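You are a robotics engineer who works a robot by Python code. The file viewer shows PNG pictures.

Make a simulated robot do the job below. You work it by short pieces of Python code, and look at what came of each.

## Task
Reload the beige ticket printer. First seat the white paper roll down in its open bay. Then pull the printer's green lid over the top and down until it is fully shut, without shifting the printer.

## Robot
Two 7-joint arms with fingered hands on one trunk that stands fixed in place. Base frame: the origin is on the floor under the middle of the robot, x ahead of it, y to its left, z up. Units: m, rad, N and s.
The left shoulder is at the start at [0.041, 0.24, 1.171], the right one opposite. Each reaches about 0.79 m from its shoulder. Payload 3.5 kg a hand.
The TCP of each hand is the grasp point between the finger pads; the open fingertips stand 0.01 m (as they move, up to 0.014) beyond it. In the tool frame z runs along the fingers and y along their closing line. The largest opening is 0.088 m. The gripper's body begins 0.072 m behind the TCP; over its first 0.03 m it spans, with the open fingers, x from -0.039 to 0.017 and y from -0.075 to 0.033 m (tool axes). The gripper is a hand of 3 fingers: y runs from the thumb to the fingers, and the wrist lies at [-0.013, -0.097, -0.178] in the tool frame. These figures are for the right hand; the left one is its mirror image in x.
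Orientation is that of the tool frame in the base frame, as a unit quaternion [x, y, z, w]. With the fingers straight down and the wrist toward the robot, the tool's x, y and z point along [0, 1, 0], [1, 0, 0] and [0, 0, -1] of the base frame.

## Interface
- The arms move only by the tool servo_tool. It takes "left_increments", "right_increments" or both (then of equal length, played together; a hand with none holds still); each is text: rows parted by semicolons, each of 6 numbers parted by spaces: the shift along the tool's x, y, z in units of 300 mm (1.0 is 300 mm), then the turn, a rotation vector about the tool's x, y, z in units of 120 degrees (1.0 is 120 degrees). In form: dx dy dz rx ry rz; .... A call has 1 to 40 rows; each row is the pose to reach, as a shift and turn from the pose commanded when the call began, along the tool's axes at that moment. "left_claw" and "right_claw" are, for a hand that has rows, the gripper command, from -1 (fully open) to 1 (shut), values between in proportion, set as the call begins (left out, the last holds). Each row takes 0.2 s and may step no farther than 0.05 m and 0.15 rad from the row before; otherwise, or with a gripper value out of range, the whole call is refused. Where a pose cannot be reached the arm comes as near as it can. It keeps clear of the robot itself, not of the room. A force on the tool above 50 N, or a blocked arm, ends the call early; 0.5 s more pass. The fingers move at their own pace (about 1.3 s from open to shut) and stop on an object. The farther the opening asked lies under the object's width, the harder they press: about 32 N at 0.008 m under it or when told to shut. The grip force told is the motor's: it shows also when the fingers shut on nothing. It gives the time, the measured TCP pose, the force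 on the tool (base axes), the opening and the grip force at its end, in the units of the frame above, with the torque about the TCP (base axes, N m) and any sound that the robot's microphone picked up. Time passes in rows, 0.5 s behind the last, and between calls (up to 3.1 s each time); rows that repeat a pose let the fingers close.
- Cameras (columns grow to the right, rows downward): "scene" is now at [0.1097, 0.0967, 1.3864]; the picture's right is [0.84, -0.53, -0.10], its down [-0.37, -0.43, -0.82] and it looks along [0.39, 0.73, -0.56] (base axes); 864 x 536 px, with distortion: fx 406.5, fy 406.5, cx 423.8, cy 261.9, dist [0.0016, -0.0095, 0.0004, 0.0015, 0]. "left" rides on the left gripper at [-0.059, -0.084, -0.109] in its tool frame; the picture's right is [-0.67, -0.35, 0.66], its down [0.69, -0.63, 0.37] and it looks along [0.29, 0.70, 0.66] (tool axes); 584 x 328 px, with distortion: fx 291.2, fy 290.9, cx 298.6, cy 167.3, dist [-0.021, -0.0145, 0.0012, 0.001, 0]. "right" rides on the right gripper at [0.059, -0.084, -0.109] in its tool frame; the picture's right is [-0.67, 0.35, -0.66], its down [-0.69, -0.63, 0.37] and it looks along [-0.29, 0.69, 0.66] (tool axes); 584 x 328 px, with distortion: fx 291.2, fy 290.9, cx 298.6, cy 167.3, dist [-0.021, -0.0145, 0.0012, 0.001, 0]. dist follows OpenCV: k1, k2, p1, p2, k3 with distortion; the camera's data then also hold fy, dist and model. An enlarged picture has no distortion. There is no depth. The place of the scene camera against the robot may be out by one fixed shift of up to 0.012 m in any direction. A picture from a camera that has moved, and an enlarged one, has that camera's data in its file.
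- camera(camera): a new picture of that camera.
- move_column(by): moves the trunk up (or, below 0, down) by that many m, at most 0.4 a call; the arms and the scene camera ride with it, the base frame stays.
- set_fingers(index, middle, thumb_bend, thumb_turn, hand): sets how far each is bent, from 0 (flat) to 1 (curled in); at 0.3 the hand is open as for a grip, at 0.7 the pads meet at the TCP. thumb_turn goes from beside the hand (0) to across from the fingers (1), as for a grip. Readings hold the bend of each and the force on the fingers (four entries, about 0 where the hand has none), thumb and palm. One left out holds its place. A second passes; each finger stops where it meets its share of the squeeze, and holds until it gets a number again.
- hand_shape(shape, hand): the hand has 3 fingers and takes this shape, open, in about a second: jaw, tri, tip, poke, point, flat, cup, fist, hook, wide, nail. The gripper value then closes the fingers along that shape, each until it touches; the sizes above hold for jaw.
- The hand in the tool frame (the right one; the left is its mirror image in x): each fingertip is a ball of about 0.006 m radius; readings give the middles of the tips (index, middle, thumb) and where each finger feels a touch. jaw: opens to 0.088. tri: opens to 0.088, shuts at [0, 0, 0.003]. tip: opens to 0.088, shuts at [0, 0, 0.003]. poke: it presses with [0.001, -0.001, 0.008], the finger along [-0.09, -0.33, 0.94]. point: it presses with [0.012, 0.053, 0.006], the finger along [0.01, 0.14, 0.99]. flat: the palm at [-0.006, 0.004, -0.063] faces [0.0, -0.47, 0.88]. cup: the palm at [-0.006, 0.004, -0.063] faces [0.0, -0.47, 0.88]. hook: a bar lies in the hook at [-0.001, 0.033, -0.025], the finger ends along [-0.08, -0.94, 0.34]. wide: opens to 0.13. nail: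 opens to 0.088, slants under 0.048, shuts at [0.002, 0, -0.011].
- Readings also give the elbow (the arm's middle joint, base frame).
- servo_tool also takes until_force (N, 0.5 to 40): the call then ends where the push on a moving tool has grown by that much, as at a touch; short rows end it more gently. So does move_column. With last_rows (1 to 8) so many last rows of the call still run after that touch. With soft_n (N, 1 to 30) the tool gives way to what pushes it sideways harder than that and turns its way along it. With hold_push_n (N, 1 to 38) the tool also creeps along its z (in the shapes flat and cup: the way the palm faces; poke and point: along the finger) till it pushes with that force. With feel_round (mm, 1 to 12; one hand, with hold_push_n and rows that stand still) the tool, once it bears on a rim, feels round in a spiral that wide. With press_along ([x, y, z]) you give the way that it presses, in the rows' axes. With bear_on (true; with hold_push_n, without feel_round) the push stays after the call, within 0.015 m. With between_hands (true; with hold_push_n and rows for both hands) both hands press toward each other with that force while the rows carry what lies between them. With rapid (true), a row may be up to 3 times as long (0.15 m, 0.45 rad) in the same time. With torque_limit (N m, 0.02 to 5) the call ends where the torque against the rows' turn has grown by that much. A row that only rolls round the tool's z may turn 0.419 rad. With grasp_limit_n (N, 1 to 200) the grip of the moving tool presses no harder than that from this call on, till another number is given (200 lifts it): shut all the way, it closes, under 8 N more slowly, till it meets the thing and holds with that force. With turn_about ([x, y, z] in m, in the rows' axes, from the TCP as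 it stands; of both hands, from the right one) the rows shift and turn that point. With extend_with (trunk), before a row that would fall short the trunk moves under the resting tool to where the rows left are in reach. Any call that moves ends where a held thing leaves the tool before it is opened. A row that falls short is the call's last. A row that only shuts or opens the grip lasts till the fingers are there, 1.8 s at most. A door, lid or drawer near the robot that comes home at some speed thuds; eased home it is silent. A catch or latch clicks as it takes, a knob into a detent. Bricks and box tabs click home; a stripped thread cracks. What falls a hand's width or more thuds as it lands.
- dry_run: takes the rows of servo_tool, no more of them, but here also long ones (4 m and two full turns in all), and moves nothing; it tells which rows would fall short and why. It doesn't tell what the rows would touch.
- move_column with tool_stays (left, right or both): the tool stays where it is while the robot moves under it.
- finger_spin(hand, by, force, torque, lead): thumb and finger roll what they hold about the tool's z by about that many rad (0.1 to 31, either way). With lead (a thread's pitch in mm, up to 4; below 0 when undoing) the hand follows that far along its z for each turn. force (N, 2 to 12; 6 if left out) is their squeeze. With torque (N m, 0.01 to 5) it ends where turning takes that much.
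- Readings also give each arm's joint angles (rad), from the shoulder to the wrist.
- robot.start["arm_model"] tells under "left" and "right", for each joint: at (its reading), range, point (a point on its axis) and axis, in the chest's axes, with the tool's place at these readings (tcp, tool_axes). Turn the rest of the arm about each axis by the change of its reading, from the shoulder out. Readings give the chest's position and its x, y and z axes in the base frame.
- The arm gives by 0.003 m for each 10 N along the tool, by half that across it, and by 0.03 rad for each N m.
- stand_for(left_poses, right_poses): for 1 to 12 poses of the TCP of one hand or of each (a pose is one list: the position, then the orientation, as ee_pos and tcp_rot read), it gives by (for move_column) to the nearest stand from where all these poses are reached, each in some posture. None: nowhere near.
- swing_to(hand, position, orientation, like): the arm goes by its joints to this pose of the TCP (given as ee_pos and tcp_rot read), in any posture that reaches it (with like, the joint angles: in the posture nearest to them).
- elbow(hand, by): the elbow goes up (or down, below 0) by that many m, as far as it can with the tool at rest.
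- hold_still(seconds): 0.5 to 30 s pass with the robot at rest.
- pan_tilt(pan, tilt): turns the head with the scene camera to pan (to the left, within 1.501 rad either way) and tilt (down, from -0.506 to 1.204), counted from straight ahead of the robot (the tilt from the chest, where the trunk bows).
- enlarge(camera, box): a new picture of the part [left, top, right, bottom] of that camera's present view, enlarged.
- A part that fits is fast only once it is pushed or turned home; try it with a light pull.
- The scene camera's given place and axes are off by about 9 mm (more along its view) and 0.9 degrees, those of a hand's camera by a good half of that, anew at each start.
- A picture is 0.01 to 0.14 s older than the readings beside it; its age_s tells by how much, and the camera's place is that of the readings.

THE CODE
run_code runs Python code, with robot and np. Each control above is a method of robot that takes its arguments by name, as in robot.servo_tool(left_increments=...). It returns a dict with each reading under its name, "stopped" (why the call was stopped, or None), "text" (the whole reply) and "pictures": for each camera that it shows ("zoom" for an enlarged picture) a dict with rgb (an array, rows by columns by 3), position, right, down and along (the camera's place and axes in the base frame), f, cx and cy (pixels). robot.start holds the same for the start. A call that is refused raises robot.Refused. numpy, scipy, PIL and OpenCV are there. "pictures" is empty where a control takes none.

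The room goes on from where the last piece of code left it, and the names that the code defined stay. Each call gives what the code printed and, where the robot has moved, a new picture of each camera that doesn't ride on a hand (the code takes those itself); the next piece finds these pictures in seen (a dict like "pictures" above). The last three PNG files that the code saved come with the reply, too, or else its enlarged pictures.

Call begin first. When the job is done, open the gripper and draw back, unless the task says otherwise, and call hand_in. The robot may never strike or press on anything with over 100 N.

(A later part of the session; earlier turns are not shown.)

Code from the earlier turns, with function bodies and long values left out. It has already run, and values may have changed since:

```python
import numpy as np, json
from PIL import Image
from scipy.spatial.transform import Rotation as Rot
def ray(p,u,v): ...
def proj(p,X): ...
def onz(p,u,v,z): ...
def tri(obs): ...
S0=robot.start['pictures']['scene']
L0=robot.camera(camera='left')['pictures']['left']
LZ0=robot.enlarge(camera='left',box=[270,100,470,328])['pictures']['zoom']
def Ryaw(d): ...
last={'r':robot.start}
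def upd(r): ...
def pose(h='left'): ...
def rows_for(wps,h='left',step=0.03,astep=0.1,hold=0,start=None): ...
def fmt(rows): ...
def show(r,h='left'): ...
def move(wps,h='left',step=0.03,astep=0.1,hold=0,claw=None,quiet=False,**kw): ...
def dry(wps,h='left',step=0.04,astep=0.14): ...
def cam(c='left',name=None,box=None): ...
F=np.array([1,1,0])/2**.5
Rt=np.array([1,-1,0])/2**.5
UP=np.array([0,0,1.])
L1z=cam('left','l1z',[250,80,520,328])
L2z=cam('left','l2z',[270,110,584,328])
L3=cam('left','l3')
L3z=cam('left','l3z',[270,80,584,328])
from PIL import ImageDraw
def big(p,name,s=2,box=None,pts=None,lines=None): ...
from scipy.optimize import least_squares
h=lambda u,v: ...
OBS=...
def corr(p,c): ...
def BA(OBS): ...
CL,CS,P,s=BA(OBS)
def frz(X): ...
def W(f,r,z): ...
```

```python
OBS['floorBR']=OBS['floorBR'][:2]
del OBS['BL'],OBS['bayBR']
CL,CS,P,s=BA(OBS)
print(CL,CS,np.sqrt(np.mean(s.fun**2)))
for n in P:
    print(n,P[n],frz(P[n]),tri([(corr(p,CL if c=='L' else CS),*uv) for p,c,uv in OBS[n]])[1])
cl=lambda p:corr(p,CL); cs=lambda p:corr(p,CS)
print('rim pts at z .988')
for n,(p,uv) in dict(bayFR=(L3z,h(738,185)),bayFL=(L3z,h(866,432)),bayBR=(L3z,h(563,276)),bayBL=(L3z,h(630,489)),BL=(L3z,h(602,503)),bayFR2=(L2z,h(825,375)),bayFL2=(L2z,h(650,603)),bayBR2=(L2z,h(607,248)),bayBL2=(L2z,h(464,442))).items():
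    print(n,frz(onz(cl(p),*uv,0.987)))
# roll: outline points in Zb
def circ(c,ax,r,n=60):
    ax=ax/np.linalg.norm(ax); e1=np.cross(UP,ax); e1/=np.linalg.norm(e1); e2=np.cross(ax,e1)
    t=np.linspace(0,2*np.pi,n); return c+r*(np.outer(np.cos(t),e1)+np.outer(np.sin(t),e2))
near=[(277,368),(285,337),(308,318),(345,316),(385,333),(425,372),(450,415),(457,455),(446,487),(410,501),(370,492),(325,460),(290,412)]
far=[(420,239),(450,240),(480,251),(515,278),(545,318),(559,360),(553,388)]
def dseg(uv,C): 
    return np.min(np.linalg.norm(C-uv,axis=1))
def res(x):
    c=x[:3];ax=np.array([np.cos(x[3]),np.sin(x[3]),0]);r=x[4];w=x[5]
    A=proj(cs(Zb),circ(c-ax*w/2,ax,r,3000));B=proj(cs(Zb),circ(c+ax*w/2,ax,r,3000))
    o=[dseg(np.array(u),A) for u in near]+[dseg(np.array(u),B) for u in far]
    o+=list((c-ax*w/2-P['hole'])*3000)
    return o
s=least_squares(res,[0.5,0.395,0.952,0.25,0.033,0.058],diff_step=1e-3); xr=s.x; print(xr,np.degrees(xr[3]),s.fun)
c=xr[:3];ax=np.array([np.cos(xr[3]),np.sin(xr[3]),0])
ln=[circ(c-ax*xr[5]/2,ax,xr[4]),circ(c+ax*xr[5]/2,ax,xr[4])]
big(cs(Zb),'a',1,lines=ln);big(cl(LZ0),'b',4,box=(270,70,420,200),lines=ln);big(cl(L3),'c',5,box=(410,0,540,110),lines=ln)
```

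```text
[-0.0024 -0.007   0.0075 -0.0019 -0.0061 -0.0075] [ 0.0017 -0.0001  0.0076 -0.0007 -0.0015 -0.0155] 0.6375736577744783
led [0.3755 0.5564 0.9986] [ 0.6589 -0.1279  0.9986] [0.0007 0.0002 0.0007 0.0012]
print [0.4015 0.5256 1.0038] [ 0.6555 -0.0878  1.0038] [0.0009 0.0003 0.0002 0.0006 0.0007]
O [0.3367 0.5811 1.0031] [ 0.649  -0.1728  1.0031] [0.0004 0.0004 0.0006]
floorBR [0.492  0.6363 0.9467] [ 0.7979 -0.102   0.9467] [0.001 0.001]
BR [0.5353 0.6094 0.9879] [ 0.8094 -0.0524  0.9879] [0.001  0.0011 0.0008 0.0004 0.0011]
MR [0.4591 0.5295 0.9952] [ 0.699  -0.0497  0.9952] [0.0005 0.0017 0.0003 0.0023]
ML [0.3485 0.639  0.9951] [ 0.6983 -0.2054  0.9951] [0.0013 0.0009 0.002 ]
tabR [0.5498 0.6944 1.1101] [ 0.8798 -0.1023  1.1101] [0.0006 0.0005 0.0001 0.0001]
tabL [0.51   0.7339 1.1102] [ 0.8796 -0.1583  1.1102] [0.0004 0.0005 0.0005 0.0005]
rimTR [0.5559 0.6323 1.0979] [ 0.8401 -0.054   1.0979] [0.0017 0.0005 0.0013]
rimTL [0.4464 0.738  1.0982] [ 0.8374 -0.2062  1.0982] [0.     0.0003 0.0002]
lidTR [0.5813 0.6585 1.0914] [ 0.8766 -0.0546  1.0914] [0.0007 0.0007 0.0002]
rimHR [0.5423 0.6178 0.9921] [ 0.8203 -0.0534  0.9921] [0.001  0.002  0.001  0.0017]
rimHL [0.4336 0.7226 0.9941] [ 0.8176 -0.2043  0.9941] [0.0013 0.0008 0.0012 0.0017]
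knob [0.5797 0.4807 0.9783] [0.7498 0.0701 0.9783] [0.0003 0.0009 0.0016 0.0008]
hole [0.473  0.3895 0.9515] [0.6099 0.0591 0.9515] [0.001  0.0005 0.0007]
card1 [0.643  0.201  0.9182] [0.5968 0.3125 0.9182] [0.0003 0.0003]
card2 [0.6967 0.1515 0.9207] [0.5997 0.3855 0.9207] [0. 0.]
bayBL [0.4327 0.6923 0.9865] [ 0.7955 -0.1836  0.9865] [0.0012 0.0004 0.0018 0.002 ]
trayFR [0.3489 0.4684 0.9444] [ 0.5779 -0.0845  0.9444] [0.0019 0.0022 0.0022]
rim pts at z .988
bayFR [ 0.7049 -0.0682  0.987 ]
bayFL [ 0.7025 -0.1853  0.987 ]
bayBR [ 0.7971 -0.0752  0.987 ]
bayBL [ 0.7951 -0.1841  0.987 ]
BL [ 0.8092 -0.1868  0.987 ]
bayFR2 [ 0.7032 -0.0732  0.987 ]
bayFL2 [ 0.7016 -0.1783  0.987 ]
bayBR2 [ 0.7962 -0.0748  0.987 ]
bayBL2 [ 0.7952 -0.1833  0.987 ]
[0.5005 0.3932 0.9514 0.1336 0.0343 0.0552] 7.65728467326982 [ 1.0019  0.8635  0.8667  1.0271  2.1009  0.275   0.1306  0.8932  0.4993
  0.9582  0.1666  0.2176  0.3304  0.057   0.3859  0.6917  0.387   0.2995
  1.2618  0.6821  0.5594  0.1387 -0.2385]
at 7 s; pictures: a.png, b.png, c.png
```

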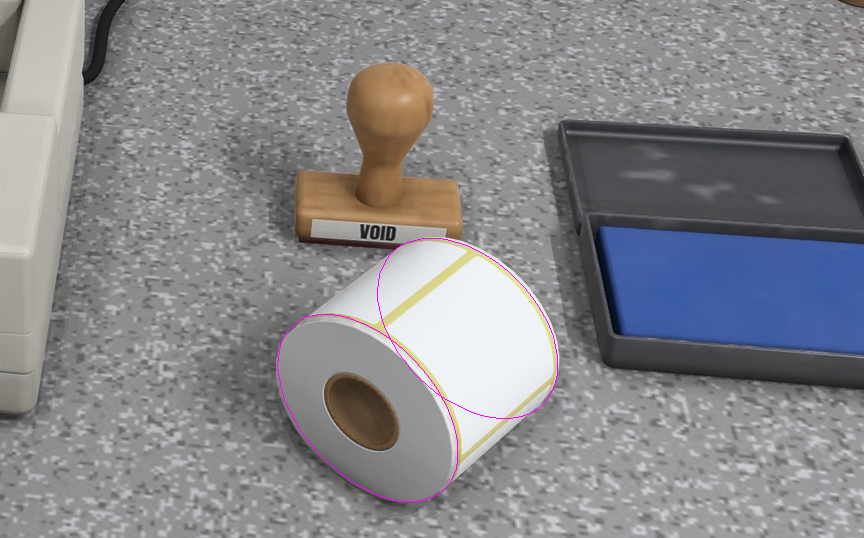

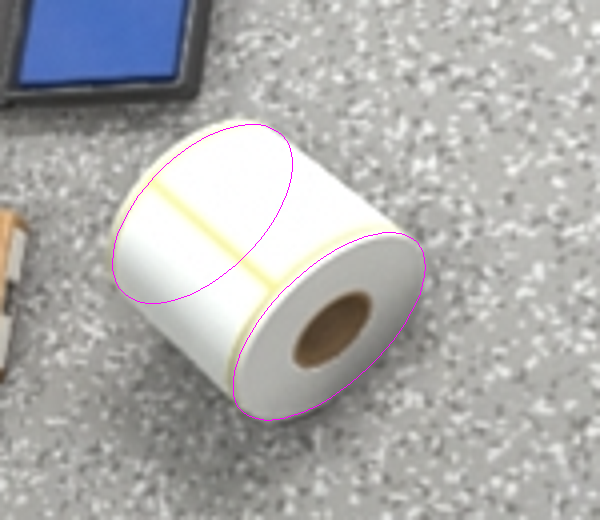

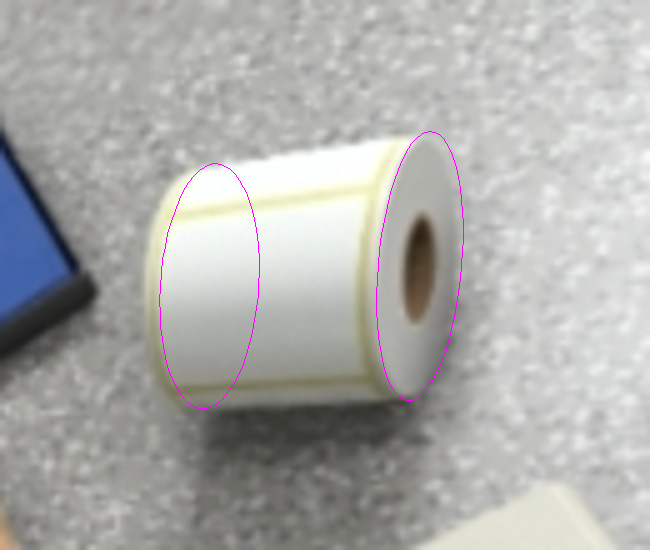

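```python
RC=np.array([0.5015,0.3935,0.9515]); yawr=8.5
BAY=W(0.7495,-0.129,0.981); print(BAY)
wp=[([0.44,0.50,1.21],Ryaw(0)),([RC[0],RC[1],1.09],Ryaw(yawr))]
d=dry(wp)
if 'every row is in reach' in d['text']:
    r=move(wp,hold=2)
    L4=cam('left'); 
    c=RC;ax=np.array([np.cos(np.radians(yawr)),np.sin(np.radians(yawr)),0])
    ln=[circ(c-ax*0.029,ax,0.0343),circ(c+ax*0.029,ax,0.0343)]
    big(cl(L4),'a',2,lines=ln)
    dry([([RC[0],RC[1],0.968],Ryaw(yawr)),([RC[0],RC[1],1.09],Ryaw(yawr)),([BAY[0],BAY[1],1.09],Ryaw(-45)),([BAY[0],BAY[1],0.995],Ryaw(-45))])
```

```text
[0.4388 0.6212 0.981 ]
every row is in reach
left fingertips at the last pose, as now bent (base frame): [[0.554, 0.396, 1.089], [0.552, 0.41, 1.088], [0.455, 0.386, 1.09]]
t 11.4 stopped: None
  ee_pos [0.5042, 0.3934, 1.0915];  tcp_rot [0.652, 0.758, -0.002, -0.001];  force [0.2, -0.8, -0.3];  moment [-0.03, 0.02, -0.01];  finger_gap 0.0878;  gripper_force 0.1;  finger forces [0.1, 0.0, 0.1, 0.0, 0.0, 0.0];  joint angles [-0.377, 2.367, 0.323, 1.803, 1.986, -0.738, 0.948];  elbow [0.1386, 0.452, 1.3638];
  > left joints allow a turn about the tool's z of: [1.047, -1.396]
left hand would fall short: row 14, 15, 16, 17, 18 (row 14: joint 1, 5 at its end (1 is at the shoulder); short by 0.027 m and 0.105 rad; another posture of the arm reaches the last pose; with extend_with the robot looks for a place from which the rows are in reach)
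left fingertips at the last pose, as now bent (base frame): [[0.47, 0.583, 0.993], [0.481, 0.593, 0.992], [0.404, 0.657, 0.993]]
at 11 s; pictures: scene, a.png
```

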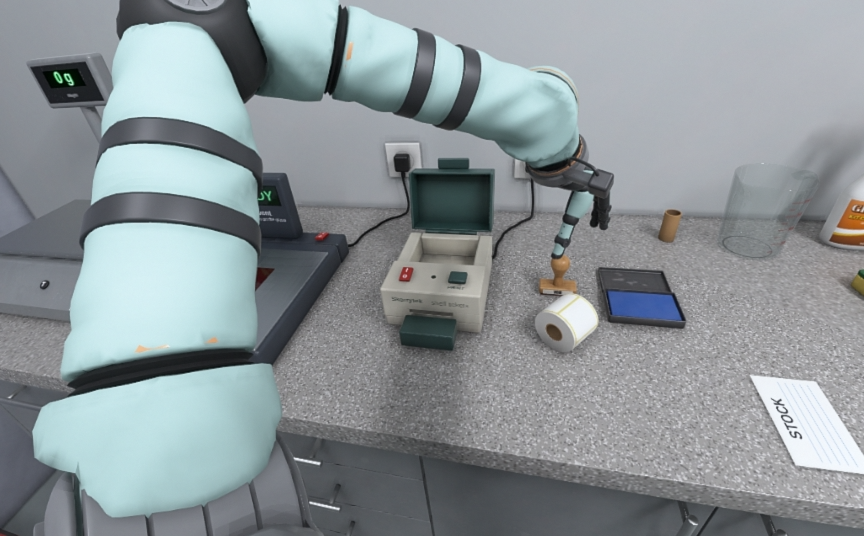

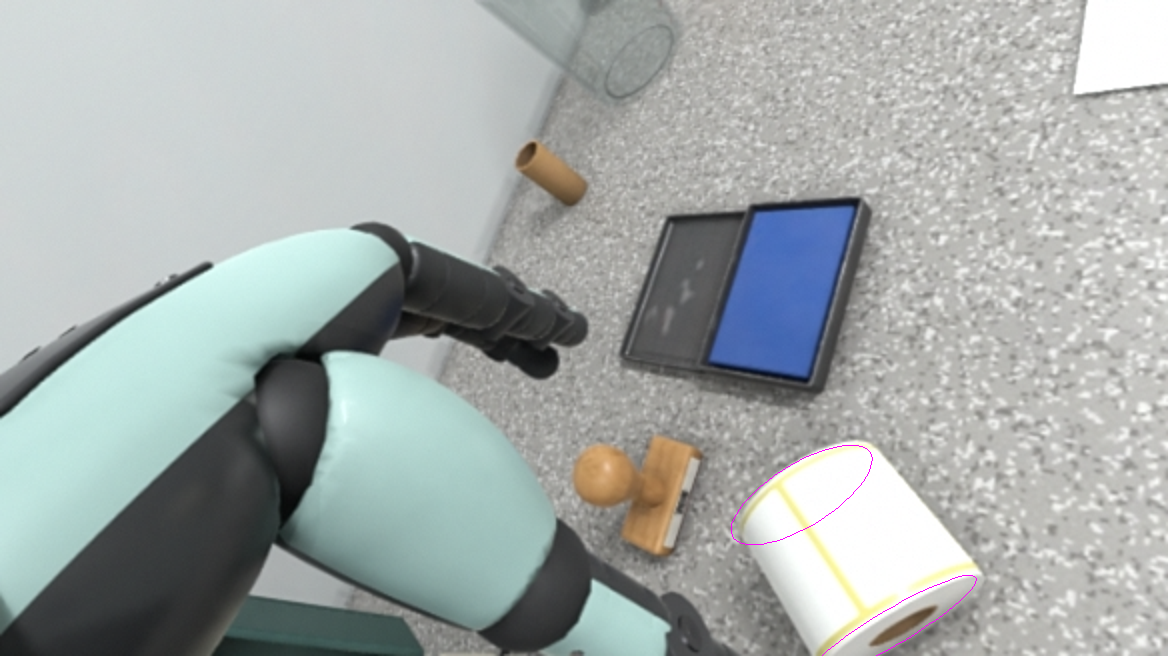

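```python
AM=robot.start['arm_model']['left']
qa=np.array(AM['at']);rng=np.array(AM['range']);pt=np.array(AM['point']);axs=np.array(AM['axis']);axs/=np.linalg.norm(axs,axis=1)[:,None]
def chest():
    r=last['r']; return np.array(r['chest position']),np.array(r['chest axes']).T
def fk(q,ch=None):
    cp,cR=chest() if ch is None else ch
    Rm=np.eye(3);t=np.zeros(3);J=[]
    for i in range(7):
        J.append(cp+cR@(Rm@pt[i]+t))
        Ri=Rot.from_rotvec(axs[i]*(q[i]-qa[i])).as_matrix()
        t=t+Rm@(pt[i]-Ri@pt[i]);Rm=Rm@Ri
    return cp+cR@(Rm@np.array(AM['tcp'])+t),cR@Rm@np.array(AM['tool_axes']).T,np.array(J)
print(last['r']['chest position'],last['r']['chest axes'],last['r']['trunk travel left (down, up)'])
q=last['r']['left_joint angles'];print(fk(q)[:2],pose())
def ik(p,Rm,q0,ch=None,w=0.01):
    def res(q):
        a,b,_=fk(q,ch); return np.r_[(a-p)*10,Rot.from_matrix(Rm.T@b).as_rotvec(),w*(q-q0)]
    s=least_squares(res,np.clip(q0,rng[:,0]+.051,rng[:,1]-.051),bounds=(rng[:,0]+.05,rng[:,1]-.05))
    return s.x,np.linalg.norm(s.fun[:6])
rs=np.random.RandomState(0)
def sols(p,Rm,n=25,ch=None):
    out=[]
    for i in range(n):
        q,e=ik(np.array(p),Rm,rs.uniform(rng[:,0],rng[:,1]),ch,w=0.001)
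        if e<0.005: out.append(q)
    out.sort(key=lambda q:q[4])
    for q in out: print(np.round(q,2),'margin %.2f'%np.min(np.minimum(q-rng[:,0],rng[:,1]-q)),'elb',fk(q,ch)[2][3])
    return out
print('place');A=sols([BAY[0],BAY[1],1.0],Ryaw(-45))
print('above');B=sols([BAY[0],BAY[1],1.09],Ryaw(-45))
```

```text
[0.0061, 0.0005, 1.1746] [[0.9935, -0.0002, -0.1135], [0.0, 1.0, -0.0014], [0.1135, 0.0014, 0.9935]] [-0.25, 0.205]
(array([0.5023, 0.3907, 1.094 ]), array([[-0.1505,  0.9885, -0.0015],
       [ 0.9886,  0.1505,  0.0005],
       [ 0.0009, -0.0014, -0.9999]])) (array([0.5042, 0.3934, 1.0915]), array([[-0.1495,  0.9888, -0.0041],
       [ 0.9888,  0.1495, -0.0017],
       [-0.0011, -0.0043, -1.    ]]))
place
[ 0.81  1.59 -0.83  0.82 -1.25  1.64  1.22] margin 0.78 elb [0.1509 0.5248 1.1933]
[ 1.17  1.64 -1.45  0.83 -0.92  1.54  1.15] margin 0.79 elb [0.1588 0.5196 1.2216]
[ 1.3   1.64 -1.67  0.83 -0.82  1.52  1.12] margin 0.79 elb [0.1629 0.5169 1.23  ]
[ 1.63  0.96  2.24  0.82 -0.64 -2.18 -1.39] margin 0.33 elb [0.2957 0.427  1.2197]
[ 1.59  0.93  2.15  0.82 -0.49 -2.26 -1.33] margin 0.41 elb [0.2987 0.4247 1.2097]
[ 1.35  0.84  1.74  0.83  0.42 -2.68 -0.87] margin 0.18 elb [0.2987 0.4239 1.1546]
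[1.74 1.04 2.46 0.81 0.79 1.98 0.33] margin 0.11 elb [0.2829 0.4361 1.2437]
[1.69 1.   2.34 0.81 0.89 2.08 0.28] margin 0.22 elb [0.2903 0.4309 1.2319]
[ 1.28  0.84  1.63  0.83  1.35  2.81 -0.05] margin 0.05 elb [0.2941 0.4269 1.1402]
[ 0.87  0.94  0.95  0.82  1.79 -2.81 -0.25] margin 0.05 elb [0.2358 0.4664 1.0881]
[ 0.63  1.19  0.35  0.8   2.16 -2.22 -0.51] margin 0.64 elb [0.1776 0.5067 1.1069]
[ 0.6   1.26  0.21  0.8   2.26 -2.11 -0.57] margin 0.60 elb [0.1682 0.5131 1.1178]
[ 0.6   1.27  0.18  0.8   2.28 -2.08 -0.58] margin 0.58 elb [0.1666 0.5143 1.1202]
[0.8  1.   0.8  0.81 2.81 2.65 0.62] margin 0.05 elb [0.2194 0.4778 1.0872]
[0.8  1.   0.8  0.81 2.81 2.65 0.62] margin 0.05 elb [0.2194 0.4778 1.0872]
above
[ 1.97  1.61 -2.42  0.74 -2.81 -1.7  -1.06] margin 0.05 elb [0.1737 0.4986 1.285 ]
[ 1.97  1.61 -2.42  0.74 -2.81 -1.7  -1.06] margin 0.05 elb [0.1737 0.4986 1.285 ]
[ 2.01  1.59 -2.52  0.74 -2.76 -1.69 -1.08] margin 0.05 elb [0.1763 0.4963 1.2885]
[ 1.43  1.67 -1.49  0.76 -1.16  1.79  1.17] margin 0.72 elb [0.1601 0.5135 1.2516]
[ 1.51  1.67 -1.61  0.76 -1.11  1.77  1.16] margin 0.72 elb [0.1609 0.5122 1.256 ]
[ 1.92  1.08  2.31  0.74 -0.99 -2.16 -1.28] margin 0.25 elb [0.271  0.4331 1.286 ]
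[ 1.72  1.66 -1.95  0.75 -0.96  1.74  1.13] margin 0.62 elb [0.1645 0.5077 1.2679]
[ 2.01  1.59 -2.52  0.74 -0.65  1.69  1.03] margin 0.05 elb [0.1763 0.4963 1.2885]
[ 2.01  1.59 -2.52  0.74 -0.65  1.69  1.03] margin 0.05 elb [0.1763 0.4963 1.2885]
[ 1.64  0.95  1.82  0.75  0.06 -2.68 -0.86] margin 0.19 elb [0.2939 0.4266 1.2328]
[2.01 1.16 2.52 0.74 0.47 2.   0.48] margin 0.05 elb [0.2548 0.4417 1.3003]
[2.01 1.16 2.52 0.74 0.47 2.   0.48] margin 0.05 elb [0.2548 0.4417 1.3003]
[2.01 1.16 2.52 0.74 0.47 2.   0.48] margin 0.05 elb [0.2548 0.4417 1.3003]
[2.01 1.16 2.52 0.74 0.47 2.   0.48] margin 0.05 elb [0.2548 0.4417 1.3003]
[1.79 1.   2.07 0.75 0.82 2.39 0.21] margin 0.47 elb [0.2861 0.4269 1.262 ]
[ 0.95  1.17  0.59  0.74  2.19 -2.81 -0.06] margin 0.05 elb [0.22   0.492  1.1474]
[ 0.83  1.43 -0.07  0.73  2.5  -2.21 -0.45] margin 0.36 elb [0.1748 0.5166 1.1805]
at 11 s; pictures: none, as the robot has not moved
```

```python
r=upd(robot.elbow(hand='left',by=-0.15));show(r)
d=dry([([RC[0],RC[1],0.968],Ryaw(yawr)),([RC[0],RC[1],1.09],Ryaw(yawr)),([BAY[0],BAY[1],1.09],Ryaw(-45)),([BAY[0],BAY[1],0.995],Ryaw(-45))])
```

```text
t 12.8 stopped: None
  ee_pos [0.5043, 0.394, 1.0906];  tcp_rot [0.651, 0.759, -0.002, -0.001];  force [0.4, 0.9, 0.7];  moment [0.03, 0.0, -0.03];  finger_gap 0.0878;  gripper_force 0.0;  finger forces [0.0, 0.1, 0.1, 0.0, 0.1, 0.0];  joint angles [-0.981, 2.142, 1.136, 1.777, 1.815, -1.1, 1.087];  elbow [0.1374, 0.4927, 1.2995];
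  > left hand out of reach, approached as far as the arm can: row 1
left hand would fall short: row 14, 15, 16, 17, 18 (row 14: joint 1, 5 at its end (1 is at the shoulder); short by 0.027 m and 0.105 rad; another posture of the arm reaches the last pose; with extend_with the robot looks for a place from which the rows are in reach)
left fingertips at the last pose, as now bent (base frame): [[0.471, 0.583, 0.993], [0.481, 0.592, 0.993], [0.404, 0.656, 0.994]]
at 13 s; pictures: scene
```

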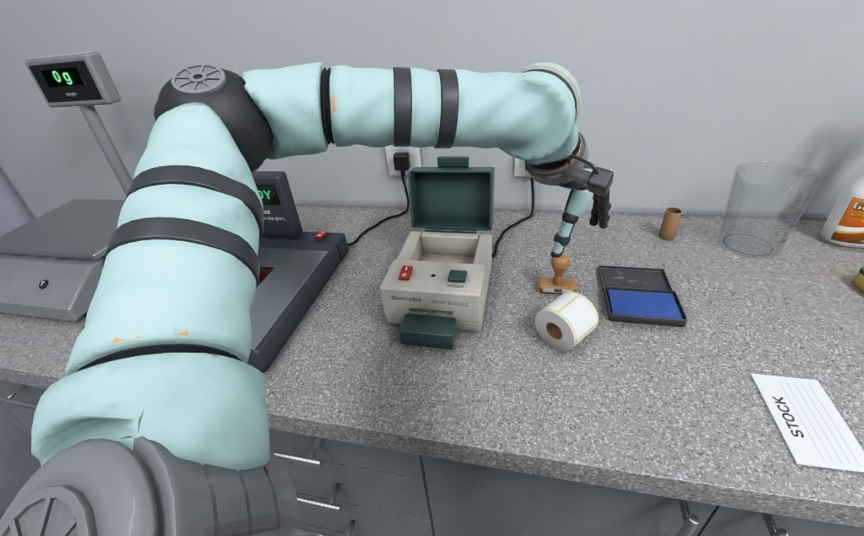

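```python
def interp(wps,step=0.02,astep=0.08):
    out=[wps[0]];pc,Rc=np.array(wps[0][0]),wps[0][1]
    for p,Rm in wps[1:]:
        p=np.array(p);rv=Rot.from_matrix(Rc.T@Rm).as_rotvec()
        n=max(1,int(np.ceil(max(np.linalg.norm(p-pc)/step,np.linalg.norm(rv)/astep))))
        out+=[(pc+(p-pc)*i/n,Rc@Rot.from_rotvec(rv*i/n).as_matrix()) for i in range(1,n+1)]
        pc,Rc=p,Rm
    return out
def track(wps,q0,ch=None):
    Q=[];E=[];q=np.array(q0)
    for p,Rm in interp(wps):
        q,e=ik(np.array(p),Rm,q,ch,w=0.005);Q.append(q);E.append(e)
    Q=np.array(Q);return Q,max(E),np.min(np.minimum(Q-rng[:,0],rng[:,1]-Q)),np.abs(np.diff(Q,axis=0)).max()
path=[([RC[0],RC[1],1.09],Ryaw(yawr)),([RC[0],RC[1],0.968],Ryaw(yawr)),([RC[0],RC[1],1.09],Ryaw(yawr)),([BAY[0],BAY[1],1.09],Ryaw(-45)),([BAY[0],BAY[1],0.995],Ryaw(-45))]
C=sols(*path[0],n=30)
print()
for q in C:
    Q,e,m,dq=track(path,q); print(np.round(q,2),'->',np.round(Q[-1],2),'e %.3f m %.2f dq %.2f'%(e,m,dq))
```

```text
[ 0.87  1.58 -0.46  1.9  -2.3   1.55 -2.84] margin 0.16 elb [0.1566 0.5237 1.2042]
[ 2.55  1.64 -2.51  1.91 -1.9   0.93 -2.53] margin 0.05 elb [0.1419 0.4888 1.3353]
[ 2.55  1.64 -2.52  1.91 -1.9   0.93 -2.53] margin 0.05 elb [0.1419 0.4887 1.3354]
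[-0.55  2.23  0.6   1.8  -1.73  0.91 -2.59] margin 0.33 elb [0.1366 0.4764 1.3311]
[ 2.55  0.32  2.52  1.91 -1.31 -0.85 -1.27] margin 0.05 elb [0.2708 0.1821 1.4124]
[-0.3   2.52  0.12  1.81 -1.28  0.55 -2.62] margin 0.05 elb [0.1451 0.4192 1.3899]
[2.27 0.03 2.16 1.92 1.45 1.37 1.34] margin 0.40 elb [0.3154 0.1243 1.3246]
[ 1.99 -0.1   1.83  1.93  1.46  1.77  1.29] margin 0.30 elb [0.3384 0.1132 1.2409]
[ 0.7   1.18  0.01  1.89  1.72 -2.08  1.29] margin 0.62 elb [0.1955 0.4988 1.1014]
[ 0.71  1.33 -0.13  1.89  1.73 -1.87  1.26] margin 0.62 elb [0.1785 0.5144 1.1384]
[ 1.79  1.74 -1.59  1.93  1.74 -1.19  1.15] margin 0.58 elb [0.1429 0.5113 1.2818]
[ 0.8   1.51 -0.34  1.9   1.74 -1.64  1.22] margin 0.62 elb [0.1621 0.523  1.1849]
[ 0.82  1.54 -0.38  1.9   1.74 -1.6   1.22] margin 0.62 elb [0.1598 0.5235 1.1924]
[ 0.84  1.55 -0.41  1.9   1.74 -1.58  1.21] margin 0.61 elb [0.1588 0.5236 1.1963]
[ 1.33  1.72 -1.06  1.92  1.75 -1.31  1.17] margin 0.59 elb [0.146  0.518  1.2556]
[ 1.11  1.68 -0.79  1.91  1.75 -1.39  1.18] margin 0.60 elb [0.149  0.5211 1.238 ]
[0.79 0.71 0.33 1.9  2.45 2.81 2.11] margin 0.05 elb [0.2557 0.4116 1.0224]
[0.79 0.71 0.33 1.9  2.45 2.81 2.11] margin 0.05 elb [0.2557 0.4116 1.0224]
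[0.75 0.84 0.24 1.89 2.81 2.57 2.45] margin 0.05 elb [0.2379 0.4418 1.0386]

[ 0.87  1.58 -0.46  1.9  -2.3   1.55 -2.84] -> [-1.1   2.41  0.    0.91 -2.21 -1.33 -1.56] e 0.606 m 0.05 dq 2.42
[ 2.55  1.64 -2.51  1.91 -1.9   0.93 -2.53] -> [-1.1   2.41  0.    0.91 -2.21 -1.33 -1.56] e 0.606 m 0.05 dq 2.42
[ 2.55  1.64 -2.52  1.91 -1.9   0.93 -2.53] -> [-1.1   2.41  0.    0.91 -2.21 -1.33 -1.56] e 0.606 m 0.05 dq 2.42
[-0.55  2.23  0.6   1.8  -1.73  0.91 -2.59] -> [-1.1   2.41  0.    0.91 -2.21 -1.33 -1.56] e 0.606 m 0.05 dq 1.69
[ 2.55  0.32  2.52  1.91 -1.31 -0.85 -1.27] -> [ 1.77  1.06  2.52  0.82 -1.14 -1.93 -1.53] e 0.000 m 0.05 dq 0.20
[-0.3   2.52  0.12  1.81 -1.28  0.55 -2.62] -> [-1.1   2.41  0.    0.91 -2.21 -1.33 -1.56] e 0.606 m 0.05 dq 1.69
[2.27 0.03 2.16 1.92 1.45 1.37 1.34] -> [1.77 1.06 2.52 0.82 0.75 1.93 0.36] e 0.000 m 0.05 dq 0.20
[ 1.99 -0.1   1.83  1.93  1.46  1.77  1.29] -> [1.69 0.99 2.34 0.83 0.89 2.08 0.27] e 0.000 m 0.22 dq 0.20
[ 0.7   1.18  0.01  1.89  1.72 -2.08  1.29] -> [ 0.68  1.1   0.54  0.82  2.04 -2.37 -0.43] e 0.000 m 0.31 dq 0.20
[ 0.71  1.33 -0.13  1.89  1.73 -1.87  1.26] -> [ 0.62  1.18  0.37  0.82  2.15 -2.22 -0.5 ] e 0.000 m 0.44 dq 0.20
[ 1.79  1.74 -1.59  1.93  1.74 -1.19  1.15] -> [ 0.73  1.56 -0.66  0.82  2.79 -1.67 -0.89] e 0.000 m 0.05 dq 0.69
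[ 0.8   1.51 -0.34  1.9   1.74 -1.64  1.22] -> [ 0.58  1.3   0.12  0.81  2.32 -2.03 -0.61] e 0.000 m 0.40 dq 0.20
[ 0.82  1.54 -0.38  1.9   1.74 -1.6   1.22] -> [ 0.58  1.33  0.06  0.81  2.36 -1.99 -0.63] e 0.000 m 0.37 dq 0.20
[ 0.84  1.55 -0.41  1.9   1.74 -1.58  1.21] -> [ 0.58  1.34  0.01  0.81  2.39 -1.96 -0.65] e 0.000 m 0.35 dq 0.20
[ 1.33  1.72 -1.06  1.92  1.75 -1.31  1.17] -> [ 0.73  1.56 -0.66  0.82  2.79 -1.67 -0.89] e 0.000 m 0.05 dq 0.23
[ 1.11  1.68 -0.79  1.91  1.75 -1.39  1.18] -> [ 0.73  1.56 -0.66  0.82  2.79 -1.67 -0.89] e 0.000 m 0.05 dq 0.23
[0.79 0.71 0.33 1.9  2.45 2.81 2.11] -> [0.79 0.98 0.81 0.83 2.79 2.66 0.61] e 0.057 m 0.05 dq 0.25
[0.79 0.71 0.33 1.9  2.45 2.81 2.11] -> [0.79 0.98 0.81 0.83 2.79 2.66 0.61] e 0.057 m 0.05 dq 0.25
[0.75 0.84 0.24 1.89 2.81 2.57 2.45] -> [0.79 0.98 0.81 0.83 2.79 2.66 0.61] e 0.057 m 0.05 dq 0.25
at 13 s; pictures: none, as the robot has not moved
```

```python
ph=np.array([0.44,0.36,1.20])
r=move([(ph,Ryaw(yawr))],hold=1)
qc=np.array(r['left_joint angles'])
qg,e=ik(ph,Ryaw(yawr),np.array([0.9,1.54,-0.38,1.9,1.74,-1.8,1.22]));print(qg,e)
for t in np.linspace(0,1,9):
    p,Rm,J=fk(qc+(qg-qc)*t);print(p,frz(p),Rm[:,2],J[3])
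```

```text
t 14.7 stopped: None
  ee_pos [0.4395, 0.3579, 1.1973];  tcp_rot [0.652, 0.759, 0.003, 0.0];  force [-0.3, 1.0, -0.1];  moment [-0.04, -0.05, 0.04];  finger_gap 0.0878;  gripper_force 0.0;  finger forces [0.0, 0.0, 0.0, 0.1, 0.0, 0.1];  joint angles [-0.6, 2.042, 1.161, 1.92, 2.101, -1.555, 1.272];  elbow [0.1013, 0.5013, 1.3084];
  > left joints allow a turn about the tool's z of: [1.222, -1.396]
[ 1.0843  1.6872 -0.3518  2.0081  2.1303 -1.9013  1.4321] 9.969939404583838e-05
[0.4377 0.3562 1.2012] [0.5614 0.0576 1.2012] [ 0.0075  0.0062 -0.9999] [0.1025 0.5013 1.3088]
[0.4302 0.3768 1.207 ] [0.5707 0.0378 1.207 ] [ 0.0218  0.0149 -0.9996] [0.0908 0.5071 1.3031]
[0.4242 0.3926 1.2091] [0.5776 0.0224 1.2091] [ 0.0306  0.0106 -0.9994] [0.0834 0.5131 1.2938]
[0.4206 0.4024 1.2079] [0.582  0.0129 1.2079] [ 0.0342 -0.0022 -0.9994] [0.0811 0.5186 1.2824]
[0.4201 0.4058 1.2047] [0.584  0.0101 1.2047] [ 0.0328 -0.018  -0.9993] [0.0844 0.5231 1.2706]
[0.4226 0.4025 1.201 ] [0.5834 0.0142 1.201 ] [ 0.0269 -0.0312 -0.9991] [0.093  0.5259 1.26  ]
[0.4274 0.3931 1.1982] [0.5802 0.0243 1.1982] [ 0.0179 -0.0358 -0.9992] [0.1063 0.5265 1.2522]
[0.4337 0.3784 1.1976] [0.5742 0.039  1.1976] [ 0.0079 -0.0267 -0.9996] [0.1231 0.5246 1.2487]
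[0.44 0.36 1.2 ] [0.5657 0.0566 1.2   ] [ 0.0001 -0.0001 -1.    ] [0.1418 0.5199 1.2506]
at 15 s; pictures: scene
```

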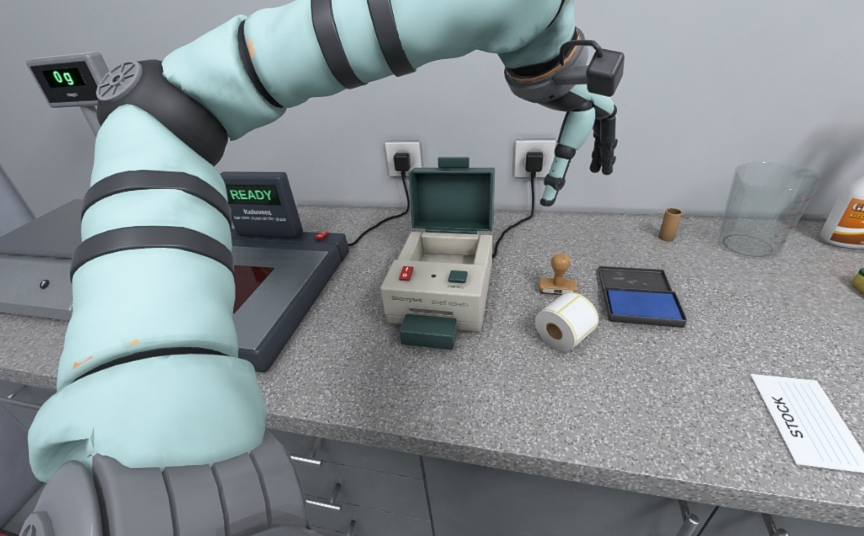

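```python
qg,e=ik(ph,Ryaw(yawr),np.array([0.9,1.4,-0.1,2.0,2.1,-2.1,1.45]));print(qg,e)
r=upd(robot.swing_to(hand='left',position=list(ph),orientation=list(Rot.from_matrix(Ryaw(yawr)).as_quat()),like=[float(v) for v in qg]));show(r)
d=dry(path)
```

```text
[ 0.9668  1.5314 -0.1267  2.0001  2.1657 -2.1478  1.5486] 3.9859956369827034e-05
t 17.2 stopped: None
  ee_pos [0.4408, 0.3596, 1.1988];  tcp_rot [0.654, 0.757, 0.0, 0.0];  force [0.3, -0.1, 1.6];  moment [0.01, -0.03, -0.02];  finger_gap 0.0878;  gripper_force 0.0;  finger forces [0.0, 0.0, 0.0, 0.1, 0.1, 0.0];  joint angles [0.972, 1.583, -0.183, 2.014, 2.14, -2.051, 1.506];  elbow [0.1571, 0.5194, 1.2282];
every row is in reach
left fingertips at the last pose, as now bent (base frame): [[0.469, 0.583, 0.994], [0.479, 0.593, 0.993], [0.402, 0.657, 0.995]]
at 17 s; pictures: scene
```

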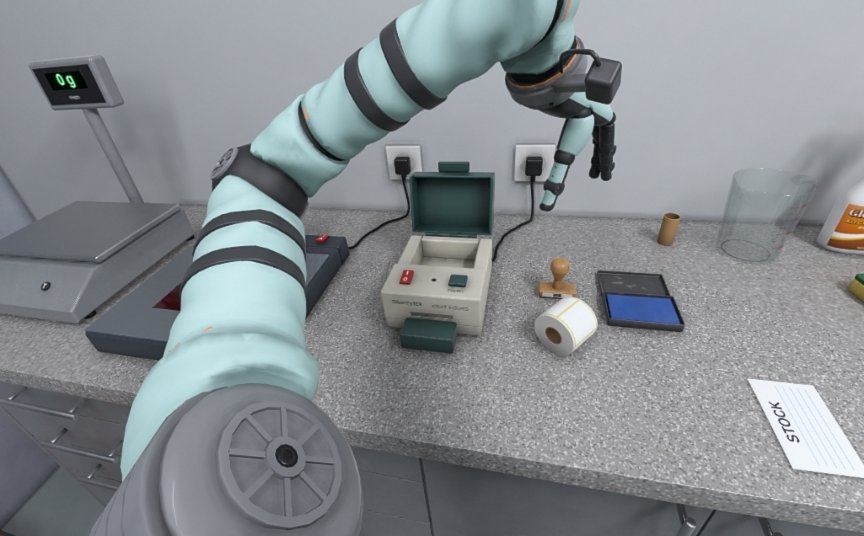

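```python
r=move([([RC[0],RC[1],1.09],Ryaw(yawr)),([RC[0],RC[1],1.015],Ryaw(yawr))],hold=2,step=0.025)
L5=cam('left')
p,Rm=pose()
tips=np.array([p+Rm@np.array(t) for t in r['left_fingertips']]);print(tips)
big(cl(L5),'a',2,lines=ln,pts=tips)
Z5=cam('scene',box=[500,220,640,370]);big(cs(Z5),'b',1,lines=ln,pts=tips)
```

```text
t 19.8 stopped: None
  ee_pos [0.5011, 0.3935, 1.0158];  tcp_rot [0.651, 0.759, 0.0, 0.0];  force [0.3, 1.1, -0.4];  moment [-0.01, -0.01, -0.02];  finger_gap 0.0878;  gripper_force 0.1;  finger forces [0.0, 0.0, 0.0, 0.1, 0.1, 0.0];  joint angles [0.513, 1.223, -0.11, 1.939, 1.494, -1.73, 1.201];  elbow [0.159, 0.5112, 1.1001];
  > left joints allow a turn about the tool's z of: [1.92, -1.222]
[[0.55   0.3963 1.0136]
 [0.5493 0.4103 1.0124]
 [0.4518 0.3859 1.0154]]
at 20 s; pictures: scene, a.png, b.png
```

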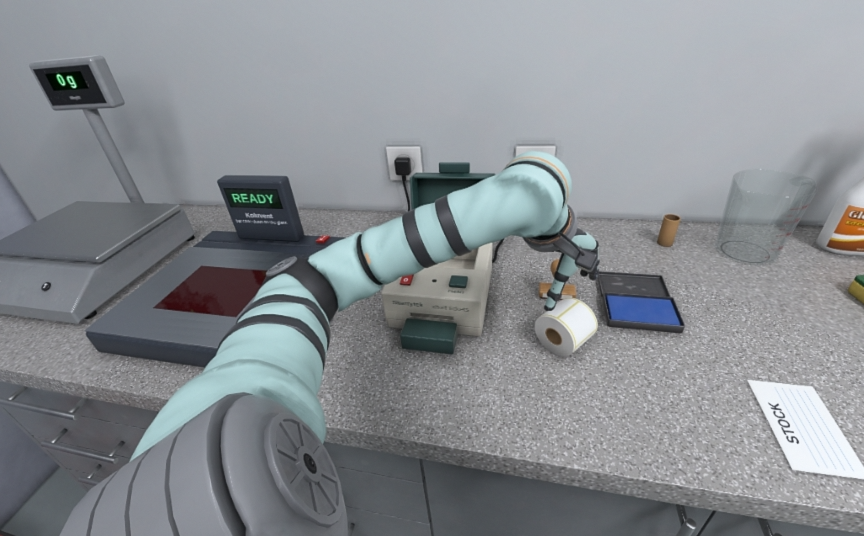

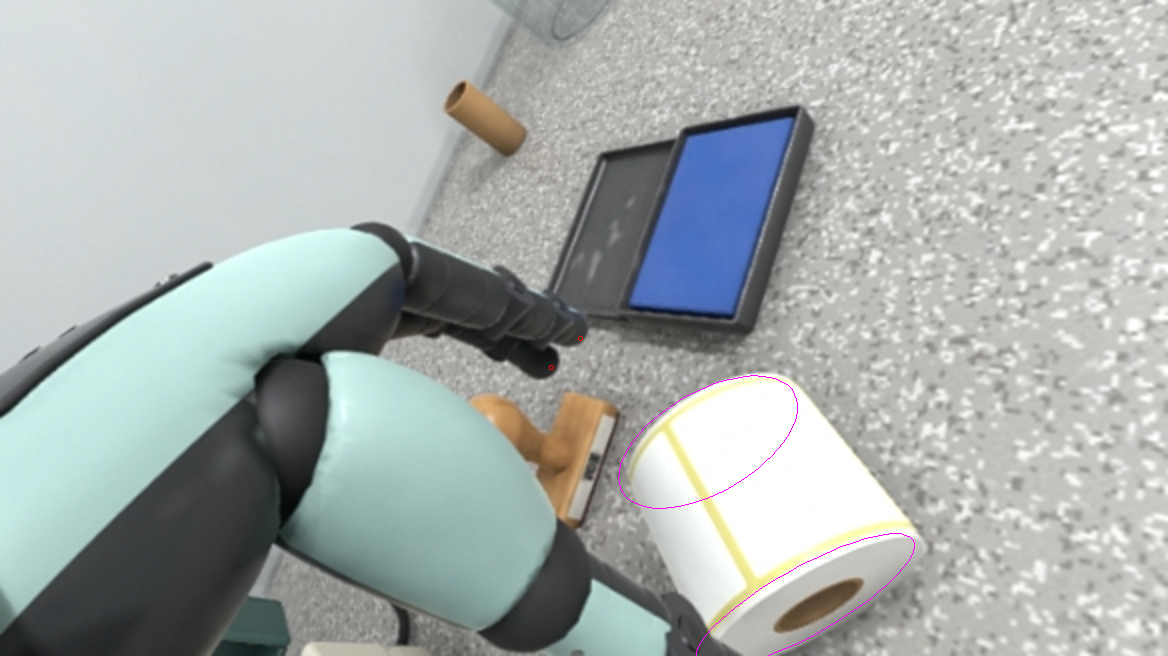

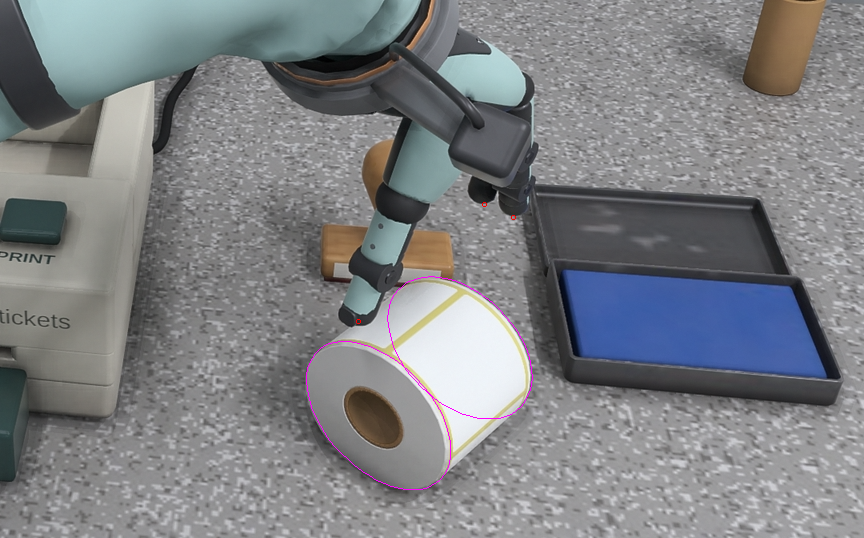

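```python
G=np.array([RC[0]+0.0002,RC[1]-0.0015,0.967])
r=move([(G,Ryaw(yawr))],hold=2,step=0.01,until_force=6)
if r['stopped'] is None:
    r=move([(G,Ryaw(yawr))],hold=8,claw=1,grasp_limit_n=20)
    print(r['left_fingertips'])
    L6=cam('left');big(cl(L6),'a',2,lines=ln)
    Z6=cam('scene',box=[500,240,640,370]);big(cs(Z6),'b',1,lines=ln)
```

```text
t 22.3 stopped: None
  ee_pos [0.5002, 0.3915, 0.9668];  tcp_rot [0.654, 0.757, 0.001, 0.001];  force [-0.8, -0.3, 0.3];  moment [0.02, -0.03, -0.01];  finger_gap 0.0878;  gripper_force 0.1;  finger forces [0.0, 0.0, 0.0, 0.0, 0.1, 0.0];  joint angles [0.428, 1.138, -0.122, 1.93, 1.351, -1.641, 1.14];  elbow [0.1501, 0.5054, 1.0663];
  > left joints allow a turn about the tool's z of: [2.269, -1.222]
t 24.4 stopped: None
  ee_pos [0.5025, 0.3924, 0.9674];  tcp_rot [0.654, 0.757, 0.0, 0.0];  force [-0.3, -0.2, -0.7];  moment [0.0, 0.04, -0.01];  finger_gap 0.0526;  gripper_force 20.0;  finger forces [11.9, 7.0, 0.0, 0.1, 19.0, 0.1];  joint angles [0.435, 1.136, -0.126, 1.922, 1.351, -1.641, 1.134];  elbow [0.1513, 0.4998, 1.0661];
  > left joints allow a turn about the tool's z of: [2.269, -1.222]
[[-0.0046, 0.0334, 0.0028], [0.009, 0.0342, 0.0028], [-0.0005, -0.033, 0.0033]]
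at 24 s; pictures: scene, a.png, b.png
```

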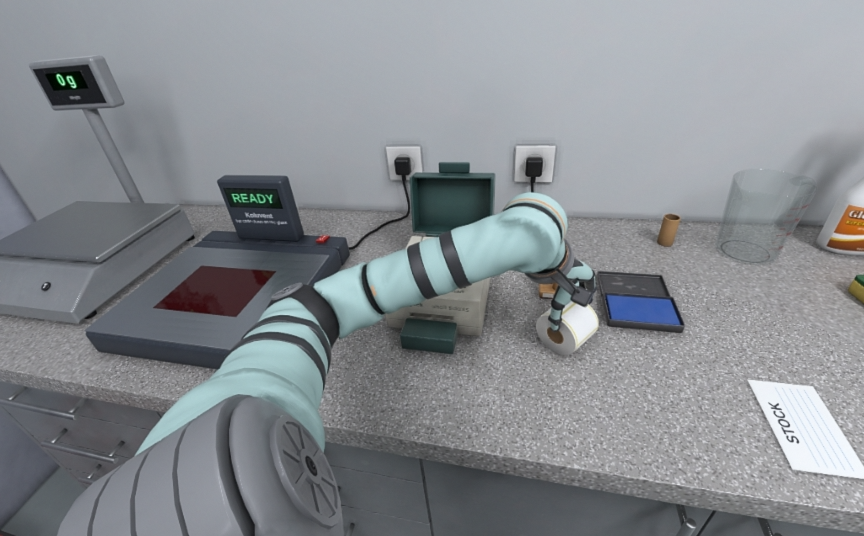

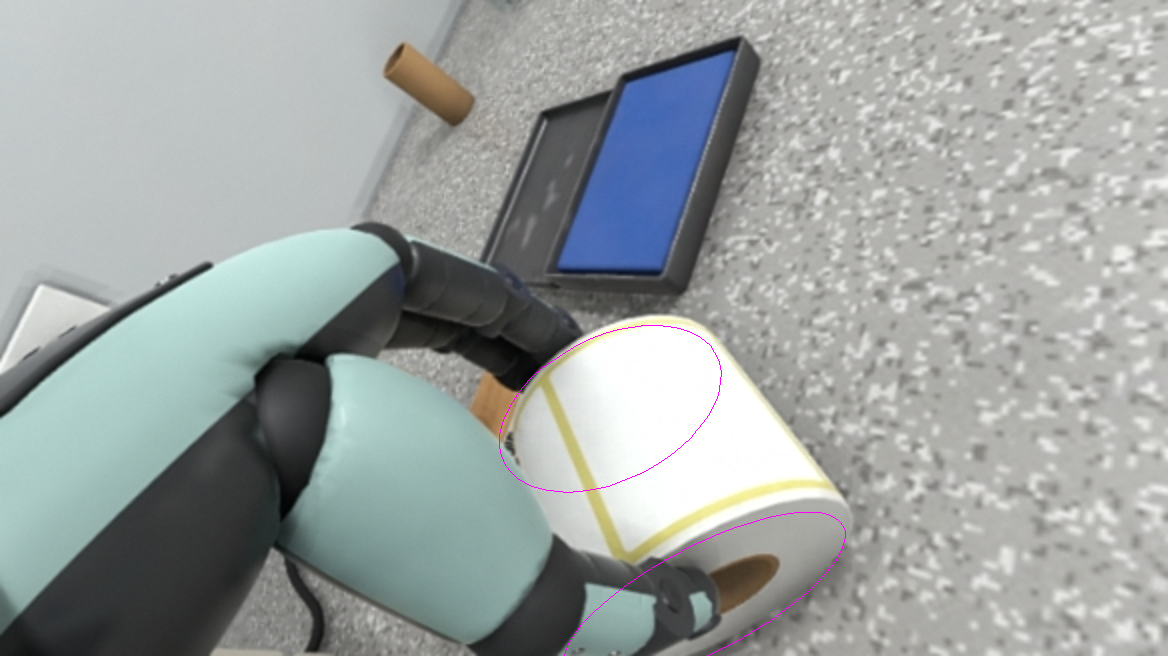

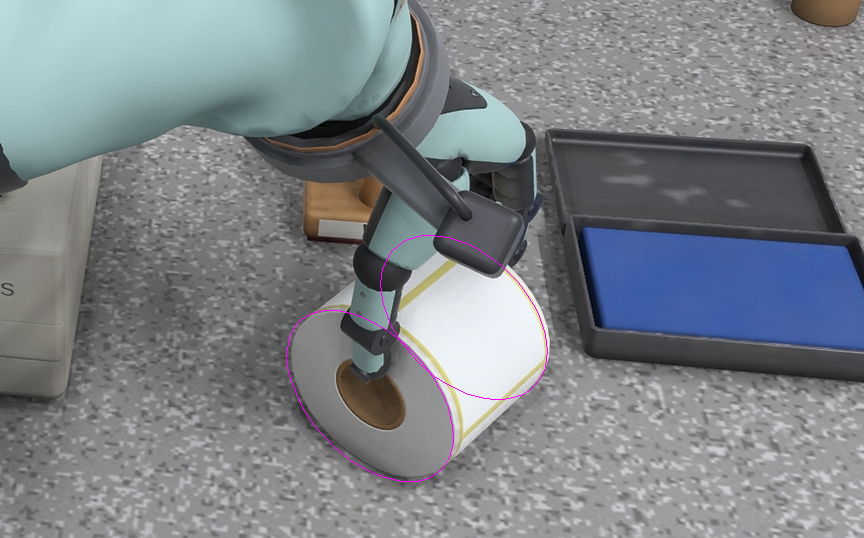

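```python
p,Rm=pose()
r=move([(p+[0,0,0.02],Rm)],step=0.007,quiet=True)
r=move([([p[0],p[1],1.10],Ryaw(yawr))],hold=3,step=0.02)
L7=cam('left','a')
Z7=cam('scene','b',box=[480,150,660,370])
dry([([BAY[0],BAY[1],1.10],Ryaw(-45)),([BAY[0],BAY[1],0.995],Ryaw(-45))])
```

```text
t 27.6 stopped: None
  ee_pos [0.5034, 0.3938, 1.1003];  tcp_rot [0.652, 0.759, -0.001, 0.0];  force [0.2, 0.1, -1.6];  moment [0.0, -0.02, -0.02];  finger_gap 0.0524;  gripper_force 19.7;  finger forces [12.4, 7.4, 0.0, 0.0, 19.8, 0.0];  joint angles [0.735, 1.344, -0.143, 1.887, 1.745, -1.881, 1.271];  elbow [0.1765, 0.5163, 1.149];
  > left joints allow a turn about the tool's z of: [1.745, -1.222]
every row is in reach
left fingertips at the last pose, as now bent (base frame): [[0.457, 0.595, 0.993], [0.468, 0.604, 0.993], [0.414, 0.645, 0.993]]
at 28 s; pictures: scene, a.png, b.png
```

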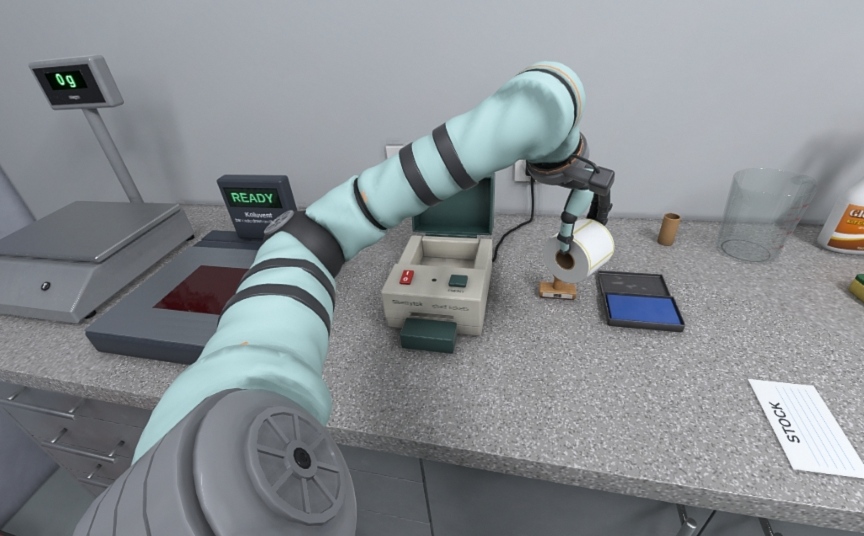

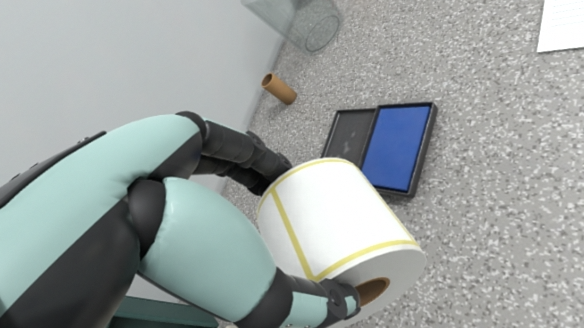

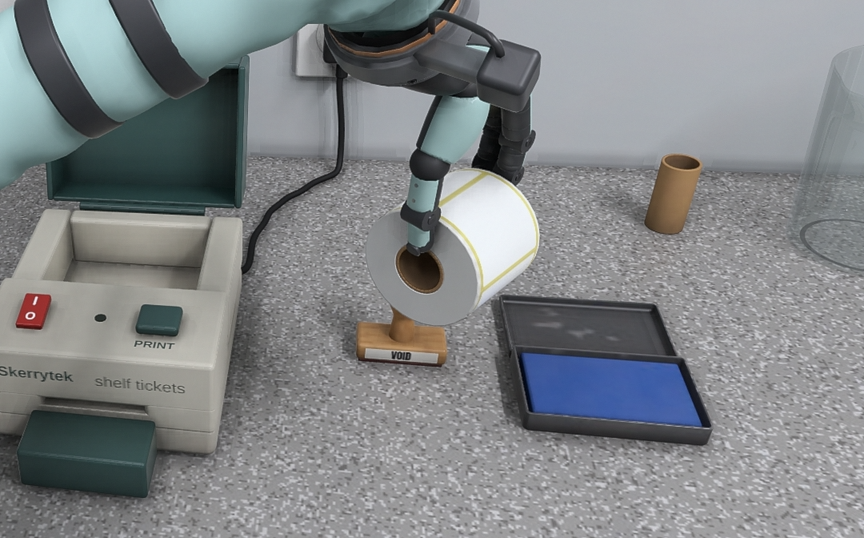

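```python
wp=[(W(0.70,-0.129,1.10),Ryaw(-45)),(W(0.7495,-0.129,1.075),Ryaw(-45))]
d=dry(wp)
if 'every row is in reach' in d['text']:
    r=move(wp,hold=3,step=0.018,astep=0.08)
    bayl=[np.array([W(0.703,-0.184,0.987),W(0.796,-0.184,0.987),W(0.796,-0.074,0.987),W(0.703,-0.074,0.987),W(0.703,-0.184,0.987)])]
    p,Rm=pose();print(frz(p))
    rc=p+Rm@np.array([0,0,0.016])
    rl=[circ(rc-Rt*0.028,Rt,0.0343),circ(rc+Rt*0.028,Rt,0.0343)]
    L8=cam('left');big(cl(L8),'a',2,lines=bayl+rl)
    Z8=cam('scene',box=[370,150,510,355]);big(cs(Z8),'b',1,lines=bayl+rl)
```

```text
every row is in reach
left fingertips at the last pose, as now bent (base frame): [[0.458, 0.595, 1.073], [0.468, 0.604, 1.073], [0.415, 0.645, 1.073]]
t 31.7 stopped: None
  ee_pos [0.4387, 0.6214, 1.0762];  tcp_rot [0.923, 0.385, -0.002, -0.001];  force [0.2, -0.3, -2.1];  moment [0.0, -0.02, -0.04];  finger_gap 0.0499;  gripper_force 20.0;  finger forces [12.3, 7.7, 0.0, 0.0, 19.9, 0.0];  joint angles [0.759, 1.316, 0.236, 0.794, 2.337, -2.351, -0.332];  elbow [0.1773, 0.5157, 1.1541];
  > left joints allow a turn about the tool's z of: [0.175, -2.793]
[ 0.7496 -0.1292  1.0762]
at 32 s; pictures: scene, a.png, b.png
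```

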